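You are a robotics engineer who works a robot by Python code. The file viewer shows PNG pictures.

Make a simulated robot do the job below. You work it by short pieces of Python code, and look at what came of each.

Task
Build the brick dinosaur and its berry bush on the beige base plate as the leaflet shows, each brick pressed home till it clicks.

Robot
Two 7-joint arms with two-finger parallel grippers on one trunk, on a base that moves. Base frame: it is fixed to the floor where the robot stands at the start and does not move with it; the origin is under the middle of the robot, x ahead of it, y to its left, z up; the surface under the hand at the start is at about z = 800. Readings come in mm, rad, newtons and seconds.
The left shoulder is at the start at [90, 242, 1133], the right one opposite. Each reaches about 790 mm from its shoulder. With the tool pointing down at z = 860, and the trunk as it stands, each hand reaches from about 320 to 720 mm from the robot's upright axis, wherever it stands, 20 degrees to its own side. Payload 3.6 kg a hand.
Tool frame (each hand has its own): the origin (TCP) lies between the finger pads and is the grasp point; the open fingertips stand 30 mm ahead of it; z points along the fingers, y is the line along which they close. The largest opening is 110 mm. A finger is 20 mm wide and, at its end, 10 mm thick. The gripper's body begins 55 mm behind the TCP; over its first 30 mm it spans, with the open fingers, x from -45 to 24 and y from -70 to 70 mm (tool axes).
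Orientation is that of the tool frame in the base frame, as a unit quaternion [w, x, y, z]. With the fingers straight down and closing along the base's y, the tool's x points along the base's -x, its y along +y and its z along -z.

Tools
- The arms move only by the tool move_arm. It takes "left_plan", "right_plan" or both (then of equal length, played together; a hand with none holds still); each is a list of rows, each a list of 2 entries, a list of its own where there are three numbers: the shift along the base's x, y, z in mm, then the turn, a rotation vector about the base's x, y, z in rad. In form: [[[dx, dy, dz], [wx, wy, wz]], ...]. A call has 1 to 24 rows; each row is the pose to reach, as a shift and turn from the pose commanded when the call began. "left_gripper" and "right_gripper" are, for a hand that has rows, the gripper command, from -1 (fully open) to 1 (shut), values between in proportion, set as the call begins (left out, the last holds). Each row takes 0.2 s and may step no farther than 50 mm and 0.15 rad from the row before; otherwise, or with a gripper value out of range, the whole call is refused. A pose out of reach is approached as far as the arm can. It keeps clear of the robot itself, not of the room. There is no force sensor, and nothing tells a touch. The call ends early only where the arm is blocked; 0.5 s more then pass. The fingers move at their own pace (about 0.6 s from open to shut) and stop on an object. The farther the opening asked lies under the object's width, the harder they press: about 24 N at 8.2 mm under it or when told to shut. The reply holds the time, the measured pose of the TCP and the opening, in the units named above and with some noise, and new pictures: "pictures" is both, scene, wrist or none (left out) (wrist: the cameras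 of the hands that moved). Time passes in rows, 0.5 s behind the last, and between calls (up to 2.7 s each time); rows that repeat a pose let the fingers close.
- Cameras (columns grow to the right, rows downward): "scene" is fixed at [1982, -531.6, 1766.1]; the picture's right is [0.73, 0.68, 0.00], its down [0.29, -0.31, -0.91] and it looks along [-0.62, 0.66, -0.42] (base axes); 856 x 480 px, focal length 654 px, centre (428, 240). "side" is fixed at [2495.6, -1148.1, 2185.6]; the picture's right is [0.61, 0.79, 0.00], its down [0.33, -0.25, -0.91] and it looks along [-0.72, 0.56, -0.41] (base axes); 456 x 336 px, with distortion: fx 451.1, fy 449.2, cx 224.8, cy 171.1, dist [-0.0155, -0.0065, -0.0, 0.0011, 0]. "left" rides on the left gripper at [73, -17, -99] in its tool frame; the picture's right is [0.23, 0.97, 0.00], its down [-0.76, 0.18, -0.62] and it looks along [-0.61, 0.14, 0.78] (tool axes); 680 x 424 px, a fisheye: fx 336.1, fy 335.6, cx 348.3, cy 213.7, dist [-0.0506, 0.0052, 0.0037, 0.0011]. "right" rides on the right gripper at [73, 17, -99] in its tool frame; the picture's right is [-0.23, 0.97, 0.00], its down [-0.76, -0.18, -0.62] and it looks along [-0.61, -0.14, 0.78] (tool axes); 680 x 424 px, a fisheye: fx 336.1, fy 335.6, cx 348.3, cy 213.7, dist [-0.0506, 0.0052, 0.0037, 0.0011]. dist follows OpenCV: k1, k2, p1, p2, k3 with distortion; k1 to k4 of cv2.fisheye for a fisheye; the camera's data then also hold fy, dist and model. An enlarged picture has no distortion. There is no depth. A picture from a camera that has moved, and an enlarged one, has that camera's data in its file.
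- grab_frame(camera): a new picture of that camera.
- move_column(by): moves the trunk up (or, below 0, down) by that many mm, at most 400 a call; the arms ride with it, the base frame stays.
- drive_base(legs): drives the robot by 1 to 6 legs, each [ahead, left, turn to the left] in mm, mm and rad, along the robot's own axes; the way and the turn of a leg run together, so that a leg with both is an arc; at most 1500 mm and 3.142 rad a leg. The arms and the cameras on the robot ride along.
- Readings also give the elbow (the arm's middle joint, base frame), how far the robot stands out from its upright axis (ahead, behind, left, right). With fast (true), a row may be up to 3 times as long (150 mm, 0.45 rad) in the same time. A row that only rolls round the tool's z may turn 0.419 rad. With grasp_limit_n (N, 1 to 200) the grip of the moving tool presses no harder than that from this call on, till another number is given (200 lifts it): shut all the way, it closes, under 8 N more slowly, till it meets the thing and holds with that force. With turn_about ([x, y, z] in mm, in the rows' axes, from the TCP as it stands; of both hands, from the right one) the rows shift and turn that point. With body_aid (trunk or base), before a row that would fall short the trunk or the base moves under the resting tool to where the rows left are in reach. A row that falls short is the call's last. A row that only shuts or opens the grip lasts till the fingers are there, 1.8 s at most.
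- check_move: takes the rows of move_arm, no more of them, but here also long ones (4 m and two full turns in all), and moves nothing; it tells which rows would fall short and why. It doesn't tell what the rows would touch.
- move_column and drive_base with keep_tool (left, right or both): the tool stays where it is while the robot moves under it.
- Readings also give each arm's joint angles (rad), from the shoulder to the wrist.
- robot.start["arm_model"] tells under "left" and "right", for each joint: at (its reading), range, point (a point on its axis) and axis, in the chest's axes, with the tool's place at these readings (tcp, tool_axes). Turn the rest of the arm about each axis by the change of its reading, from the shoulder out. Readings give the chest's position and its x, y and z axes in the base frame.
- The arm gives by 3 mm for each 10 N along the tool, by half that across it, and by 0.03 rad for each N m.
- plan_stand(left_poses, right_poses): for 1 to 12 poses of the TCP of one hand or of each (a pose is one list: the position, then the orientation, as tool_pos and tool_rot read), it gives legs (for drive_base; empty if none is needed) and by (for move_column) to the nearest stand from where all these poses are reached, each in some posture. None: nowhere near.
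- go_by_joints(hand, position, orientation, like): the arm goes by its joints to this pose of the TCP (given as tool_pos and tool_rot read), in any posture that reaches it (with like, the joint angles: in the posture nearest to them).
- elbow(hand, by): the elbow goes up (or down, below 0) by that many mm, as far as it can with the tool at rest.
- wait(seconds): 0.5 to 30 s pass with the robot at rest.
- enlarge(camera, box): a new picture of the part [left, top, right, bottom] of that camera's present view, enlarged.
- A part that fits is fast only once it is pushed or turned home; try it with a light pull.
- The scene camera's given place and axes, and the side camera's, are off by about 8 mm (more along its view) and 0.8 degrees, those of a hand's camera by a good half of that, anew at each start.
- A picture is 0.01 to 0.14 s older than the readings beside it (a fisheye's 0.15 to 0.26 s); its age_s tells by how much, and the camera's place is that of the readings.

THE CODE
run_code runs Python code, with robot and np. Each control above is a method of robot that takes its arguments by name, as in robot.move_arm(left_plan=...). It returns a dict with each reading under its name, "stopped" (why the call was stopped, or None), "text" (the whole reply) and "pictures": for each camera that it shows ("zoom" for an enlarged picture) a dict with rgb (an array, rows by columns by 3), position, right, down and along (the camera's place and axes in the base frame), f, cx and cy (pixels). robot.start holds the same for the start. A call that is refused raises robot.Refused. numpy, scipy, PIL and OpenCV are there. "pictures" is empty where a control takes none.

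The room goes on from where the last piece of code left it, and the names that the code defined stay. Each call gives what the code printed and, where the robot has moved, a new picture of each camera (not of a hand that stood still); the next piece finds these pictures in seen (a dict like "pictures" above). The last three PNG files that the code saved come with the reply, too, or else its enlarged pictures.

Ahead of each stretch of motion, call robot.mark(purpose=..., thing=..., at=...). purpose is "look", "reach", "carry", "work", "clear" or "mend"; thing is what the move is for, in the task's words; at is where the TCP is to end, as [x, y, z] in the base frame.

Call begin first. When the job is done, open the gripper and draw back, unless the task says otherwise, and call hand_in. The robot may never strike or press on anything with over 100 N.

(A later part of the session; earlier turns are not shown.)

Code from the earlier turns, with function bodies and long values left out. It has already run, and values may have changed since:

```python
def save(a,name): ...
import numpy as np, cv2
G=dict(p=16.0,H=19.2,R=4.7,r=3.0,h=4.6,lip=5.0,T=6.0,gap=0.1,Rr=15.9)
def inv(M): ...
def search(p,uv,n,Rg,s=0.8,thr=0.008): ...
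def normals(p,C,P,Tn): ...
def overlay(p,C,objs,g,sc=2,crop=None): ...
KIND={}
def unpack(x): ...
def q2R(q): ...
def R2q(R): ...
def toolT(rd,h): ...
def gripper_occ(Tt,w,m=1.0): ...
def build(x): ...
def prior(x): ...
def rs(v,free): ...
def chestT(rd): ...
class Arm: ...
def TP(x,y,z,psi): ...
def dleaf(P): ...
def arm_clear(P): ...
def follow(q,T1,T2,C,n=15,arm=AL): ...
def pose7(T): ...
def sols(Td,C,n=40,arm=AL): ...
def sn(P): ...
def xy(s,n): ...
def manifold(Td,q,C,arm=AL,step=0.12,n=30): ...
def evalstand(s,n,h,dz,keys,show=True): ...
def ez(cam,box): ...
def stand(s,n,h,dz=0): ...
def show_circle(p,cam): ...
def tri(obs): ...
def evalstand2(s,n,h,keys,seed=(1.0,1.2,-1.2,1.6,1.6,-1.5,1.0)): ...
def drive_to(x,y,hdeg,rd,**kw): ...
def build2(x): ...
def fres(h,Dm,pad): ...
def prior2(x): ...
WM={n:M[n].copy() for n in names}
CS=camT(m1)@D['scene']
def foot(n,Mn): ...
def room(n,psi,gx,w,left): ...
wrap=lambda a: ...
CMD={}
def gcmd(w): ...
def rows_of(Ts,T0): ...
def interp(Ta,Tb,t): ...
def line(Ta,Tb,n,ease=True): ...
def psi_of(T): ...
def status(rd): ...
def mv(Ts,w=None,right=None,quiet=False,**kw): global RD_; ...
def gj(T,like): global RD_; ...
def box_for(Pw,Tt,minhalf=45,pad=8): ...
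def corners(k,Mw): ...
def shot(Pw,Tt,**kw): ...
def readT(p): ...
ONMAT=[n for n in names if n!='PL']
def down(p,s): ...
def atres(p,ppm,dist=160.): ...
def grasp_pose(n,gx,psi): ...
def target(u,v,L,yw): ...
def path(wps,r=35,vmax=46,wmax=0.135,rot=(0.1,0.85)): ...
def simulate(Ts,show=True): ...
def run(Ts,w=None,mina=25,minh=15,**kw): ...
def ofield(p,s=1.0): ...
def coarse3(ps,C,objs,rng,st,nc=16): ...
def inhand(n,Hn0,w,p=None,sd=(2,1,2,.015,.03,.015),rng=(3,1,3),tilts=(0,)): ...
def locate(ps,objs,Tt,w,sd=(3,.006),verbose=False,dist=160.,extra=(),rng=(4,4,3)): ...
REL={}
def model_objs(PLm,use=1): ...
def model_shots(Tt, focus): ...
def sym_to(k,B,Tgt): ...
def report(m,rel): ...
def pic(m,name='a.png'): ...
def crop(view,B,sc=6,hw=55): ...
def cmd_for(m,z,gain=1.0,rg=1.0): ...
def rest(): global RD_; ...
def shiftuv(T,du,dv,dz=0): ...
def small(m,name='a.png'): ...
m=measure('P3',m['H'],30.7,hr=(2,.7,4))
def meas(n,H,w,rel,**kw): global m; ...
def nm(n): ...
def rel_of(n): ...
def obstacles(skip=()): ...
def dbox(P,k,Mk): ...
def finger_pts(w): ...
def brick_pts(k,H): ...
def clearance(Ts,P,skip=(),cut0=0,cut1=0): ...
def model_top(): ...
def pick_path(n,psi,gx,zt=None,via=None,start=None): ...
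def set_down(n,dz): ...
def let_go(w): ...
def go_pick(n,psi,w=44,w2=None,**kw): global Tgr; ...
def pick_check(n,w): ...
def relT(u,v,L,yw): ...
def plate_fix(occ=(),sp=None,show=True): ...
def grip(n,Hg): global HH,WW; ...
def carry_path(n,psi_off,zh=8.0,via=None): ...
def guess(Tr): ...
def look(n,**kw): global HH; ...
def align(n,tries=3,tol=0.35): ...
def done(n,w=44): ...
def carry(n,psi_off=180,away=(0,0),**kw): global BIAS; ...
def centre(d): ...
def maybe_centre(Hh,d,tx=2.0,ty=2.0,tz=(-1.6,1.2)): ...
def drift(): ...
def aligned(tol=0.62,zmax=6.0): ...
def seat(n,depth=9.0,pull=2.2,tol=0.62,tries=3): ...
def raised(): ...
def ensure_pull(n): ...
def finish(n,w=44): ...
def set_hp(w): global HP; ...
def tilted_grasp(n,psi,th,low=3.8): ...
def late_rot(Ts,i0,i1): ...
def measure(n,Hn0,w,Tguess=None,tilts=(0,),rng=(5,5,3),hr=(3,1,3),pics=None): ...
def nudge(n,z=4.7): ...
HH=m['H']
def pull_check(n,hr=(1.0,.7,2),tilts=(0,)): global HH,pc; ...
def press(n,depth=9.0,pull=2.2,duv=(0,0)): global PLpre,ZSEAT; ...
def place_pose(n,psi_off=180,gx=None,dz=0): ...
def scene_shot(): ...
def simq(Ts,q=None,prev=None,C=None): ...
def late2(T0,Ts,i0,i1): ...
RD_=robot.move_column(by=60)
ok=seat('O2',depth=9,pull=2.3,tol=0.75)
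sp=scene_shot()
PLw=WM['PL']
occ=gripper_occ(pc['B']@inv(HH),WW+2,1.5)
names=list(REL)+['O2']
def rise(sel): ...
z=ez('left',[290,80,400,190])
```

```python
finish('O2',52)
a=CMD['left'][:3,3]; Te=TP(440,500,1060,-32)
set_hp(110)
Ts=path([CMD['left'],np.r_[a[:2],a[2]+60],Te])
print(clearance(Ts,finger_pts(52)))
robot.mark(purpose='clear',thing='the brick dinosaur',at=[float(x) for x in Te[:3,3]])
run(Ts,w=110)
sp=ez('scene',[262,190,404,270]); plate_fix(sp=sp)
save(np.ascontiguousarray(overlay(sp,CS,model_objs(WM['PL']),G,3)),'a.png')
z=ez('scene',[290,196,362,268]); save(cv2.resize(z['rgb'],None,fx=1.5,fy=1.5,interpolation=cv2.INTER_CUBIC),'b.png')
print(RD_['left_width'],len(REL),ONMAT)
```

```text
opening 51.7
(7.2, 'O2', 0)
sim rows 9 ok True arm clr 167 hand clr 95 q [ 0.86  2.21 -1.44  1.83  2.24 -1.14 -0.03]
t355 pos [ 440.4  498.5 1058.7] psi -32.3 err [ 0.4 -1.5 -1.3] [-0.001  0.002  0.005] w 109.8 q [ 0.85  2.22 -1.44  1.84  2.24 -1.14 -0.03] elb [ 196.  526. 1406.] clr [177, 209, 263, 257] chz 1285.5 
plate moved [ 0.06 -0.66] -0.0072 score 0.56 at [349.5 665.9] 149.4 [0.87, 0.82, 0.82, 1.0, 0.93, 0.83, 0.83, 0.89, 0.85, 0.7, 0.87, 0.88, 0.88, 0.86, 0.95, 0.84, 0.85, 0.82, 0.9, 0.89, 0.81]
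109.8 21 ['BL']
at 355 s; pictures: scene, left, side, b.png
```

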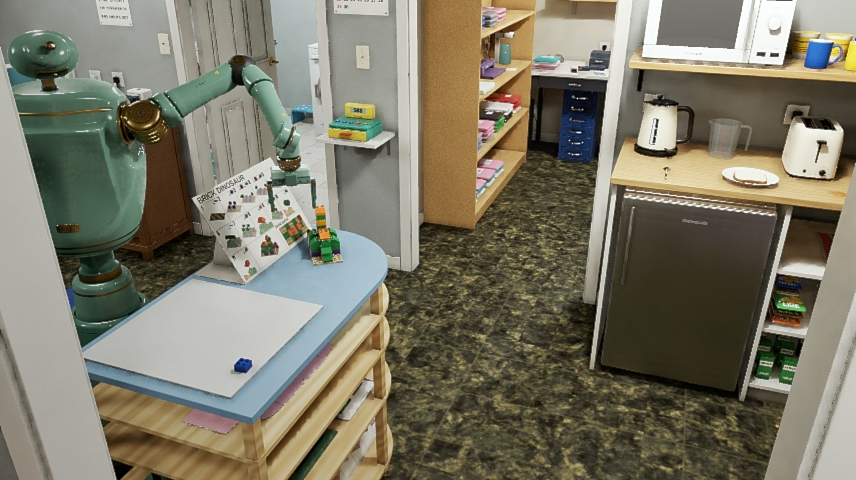

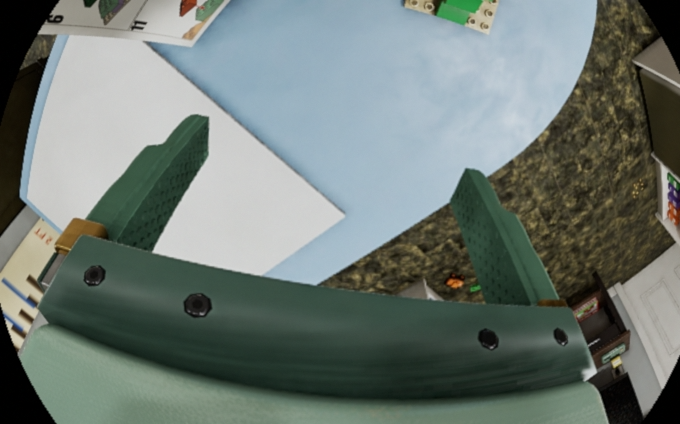

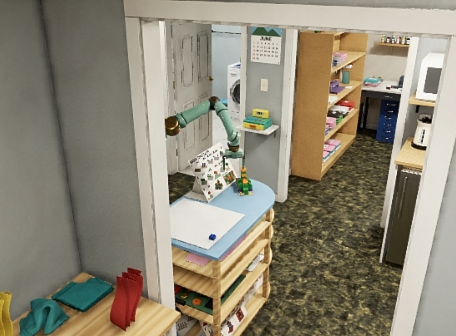

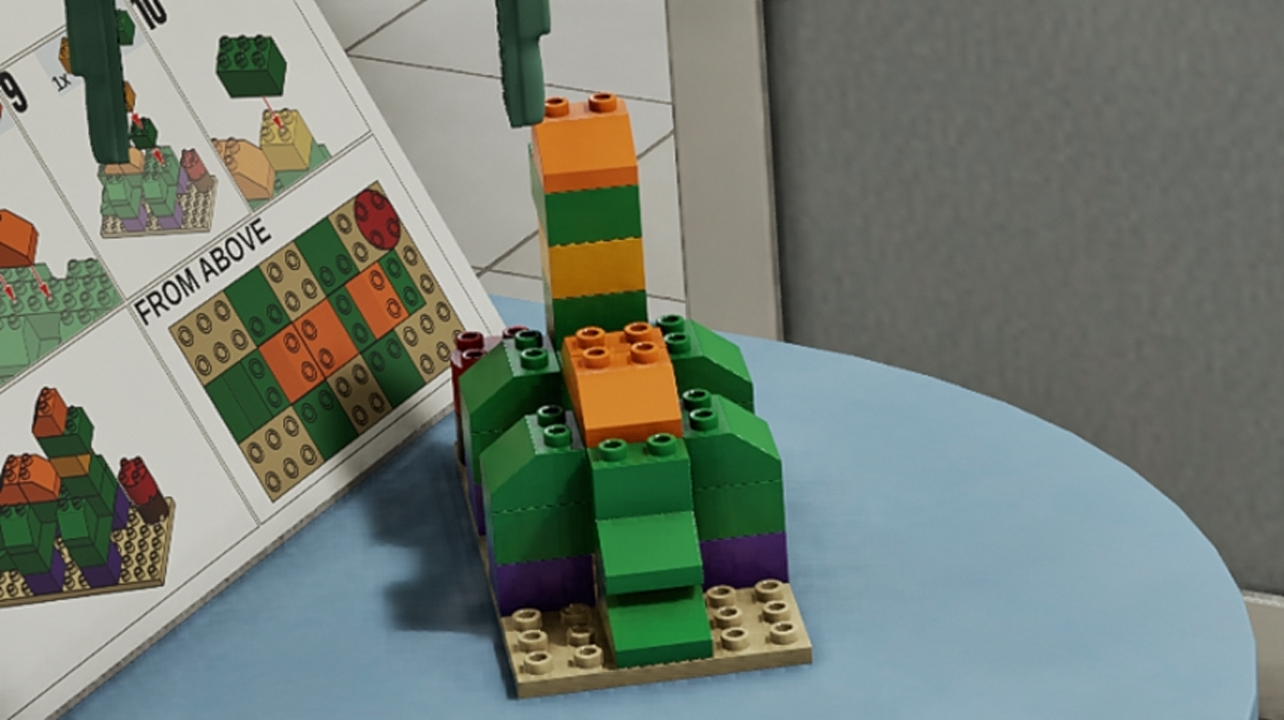

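```python
sp=ez('scene',[262,190,404,270]); PLw=WM['PL']; names=list(REL)
for n0 in names:
    objs=[(KIND[n],PLw@rel_of(n),1 if n==n0 else 0) for n in names]+[(KIND['PL'],PLw,0)]
    try:
        sh,sc=coarse3([sp],CS,objs,(0,1,3),(1,.2,.1)); print(n0,'dz %.1f'%sh[2],'q %.2f'%sc,end=' | ')
    except Exception as e: print(n0,'hidden',end=' | ')
p=robot.grab_frame(camera='scene')['pictures']['scene']['rgb']; p0=robot.start['pictures']['scene']['rgb']
cr=lambda im:cv2.resize(im[140:430,70:400],None,fx=2,fy=2,interpolation=cv2.INTER_CUBIC)
save(np.hstack([cr(p0),cr(p)]),'c.png')
z=ez('scene',[195,165,295,250]); save(cv2.resize(z['rgb'],None,fx=1.5,fy=1.5,interpolation=cv2.INTER_CUBIC),'d.png')
z=ez('side',[222,160,268,200]); save(z['rgb'],'e.png')
```

```text
P3 dz 0.1 q 0.61 | P4 dz -3.0 q 0.00 | P2 dz 0.7 q 0.59 | P1 dz 0.4 q 0.75 | S3 dz 0.3 q 0.65 | BR dz -1.1 q 0.45 | RD dz -0.3 q 0.39 | Gs5 dz 0.1 q 0.73 | L6b dz 1.1 q 0.50 | L6a dz 0.7 q 0.61 | L8 dz -0.3 q 0.65 | Gs2 dz -0.4 q 0.50 | Gs3 dz -0.6 q 0.49 | Gs4 dz -0.2 q 0.59 | Gs1 dz -0.2 q 0.50 | O1 dz -0.3 q 0.62 | O3 dz -0.3 q 0.58 | G22 dz -0.6 q 0.68 | Y dz 0.9 q 0.70 | B23 dz 0.1 q 0.72 | O2 dz -0.1 q 0.53 |
at 355 s; pictures: c.png, d.png, e.png
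```

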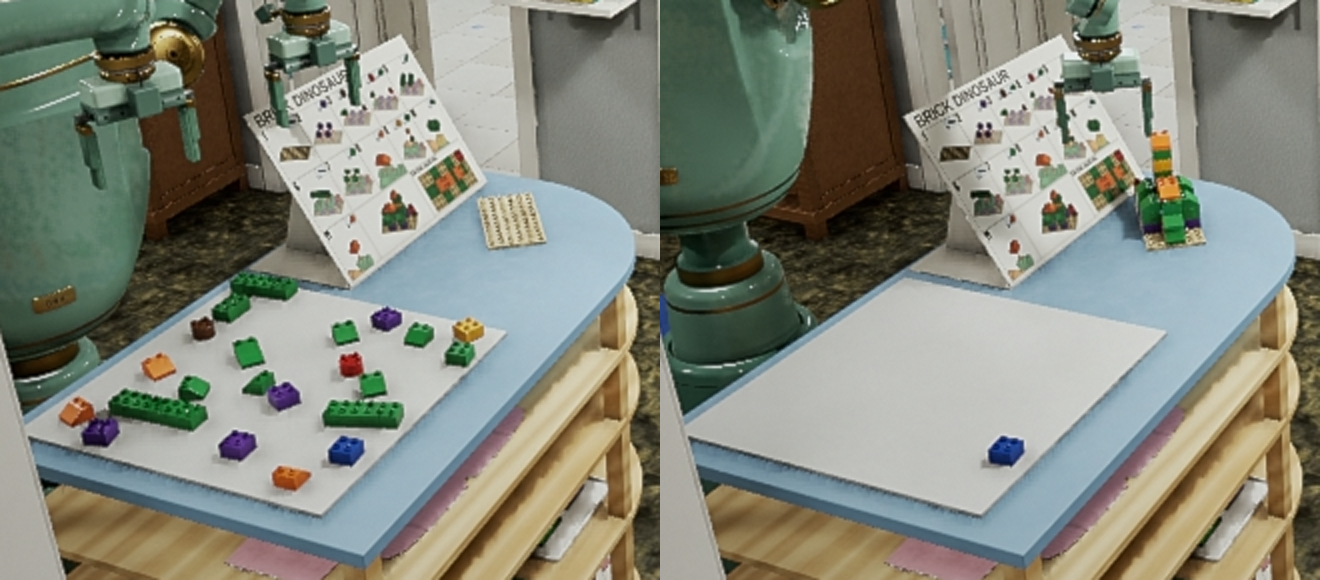

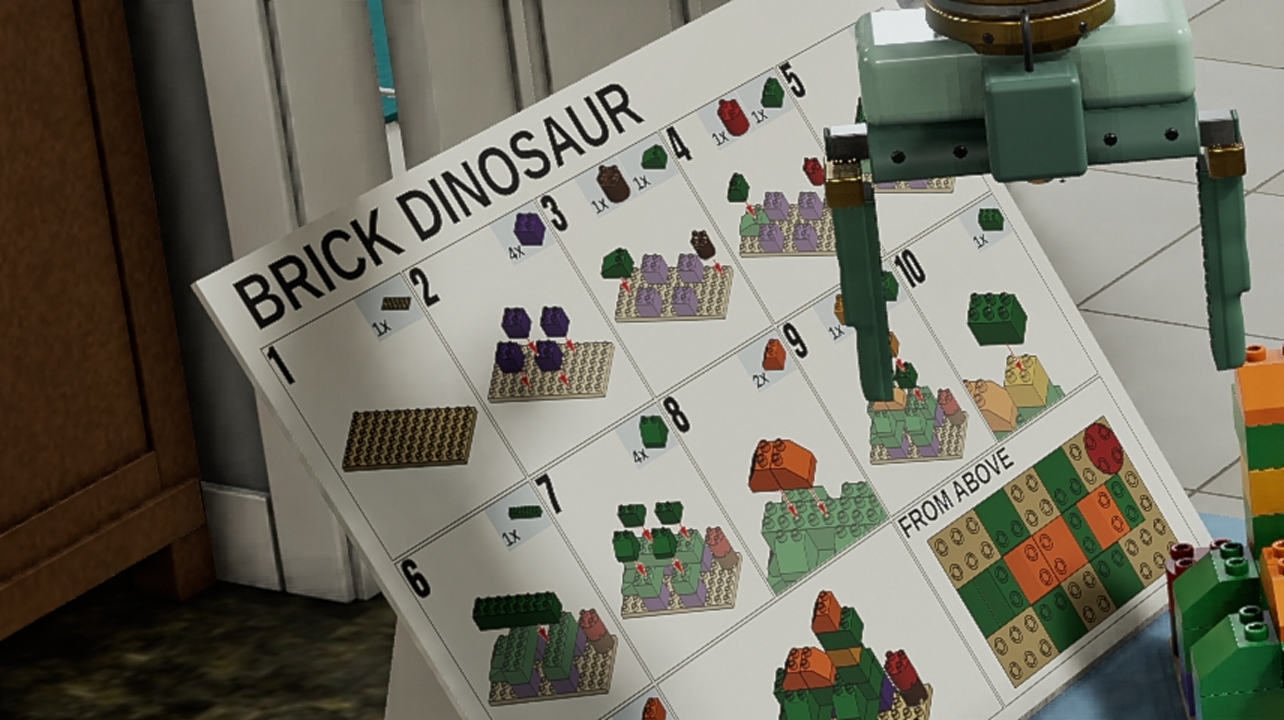

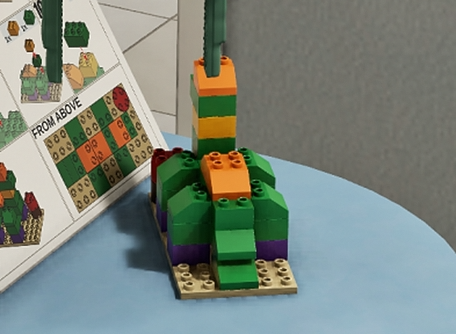

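Request:
hand_in()

```text
Handed in.
```

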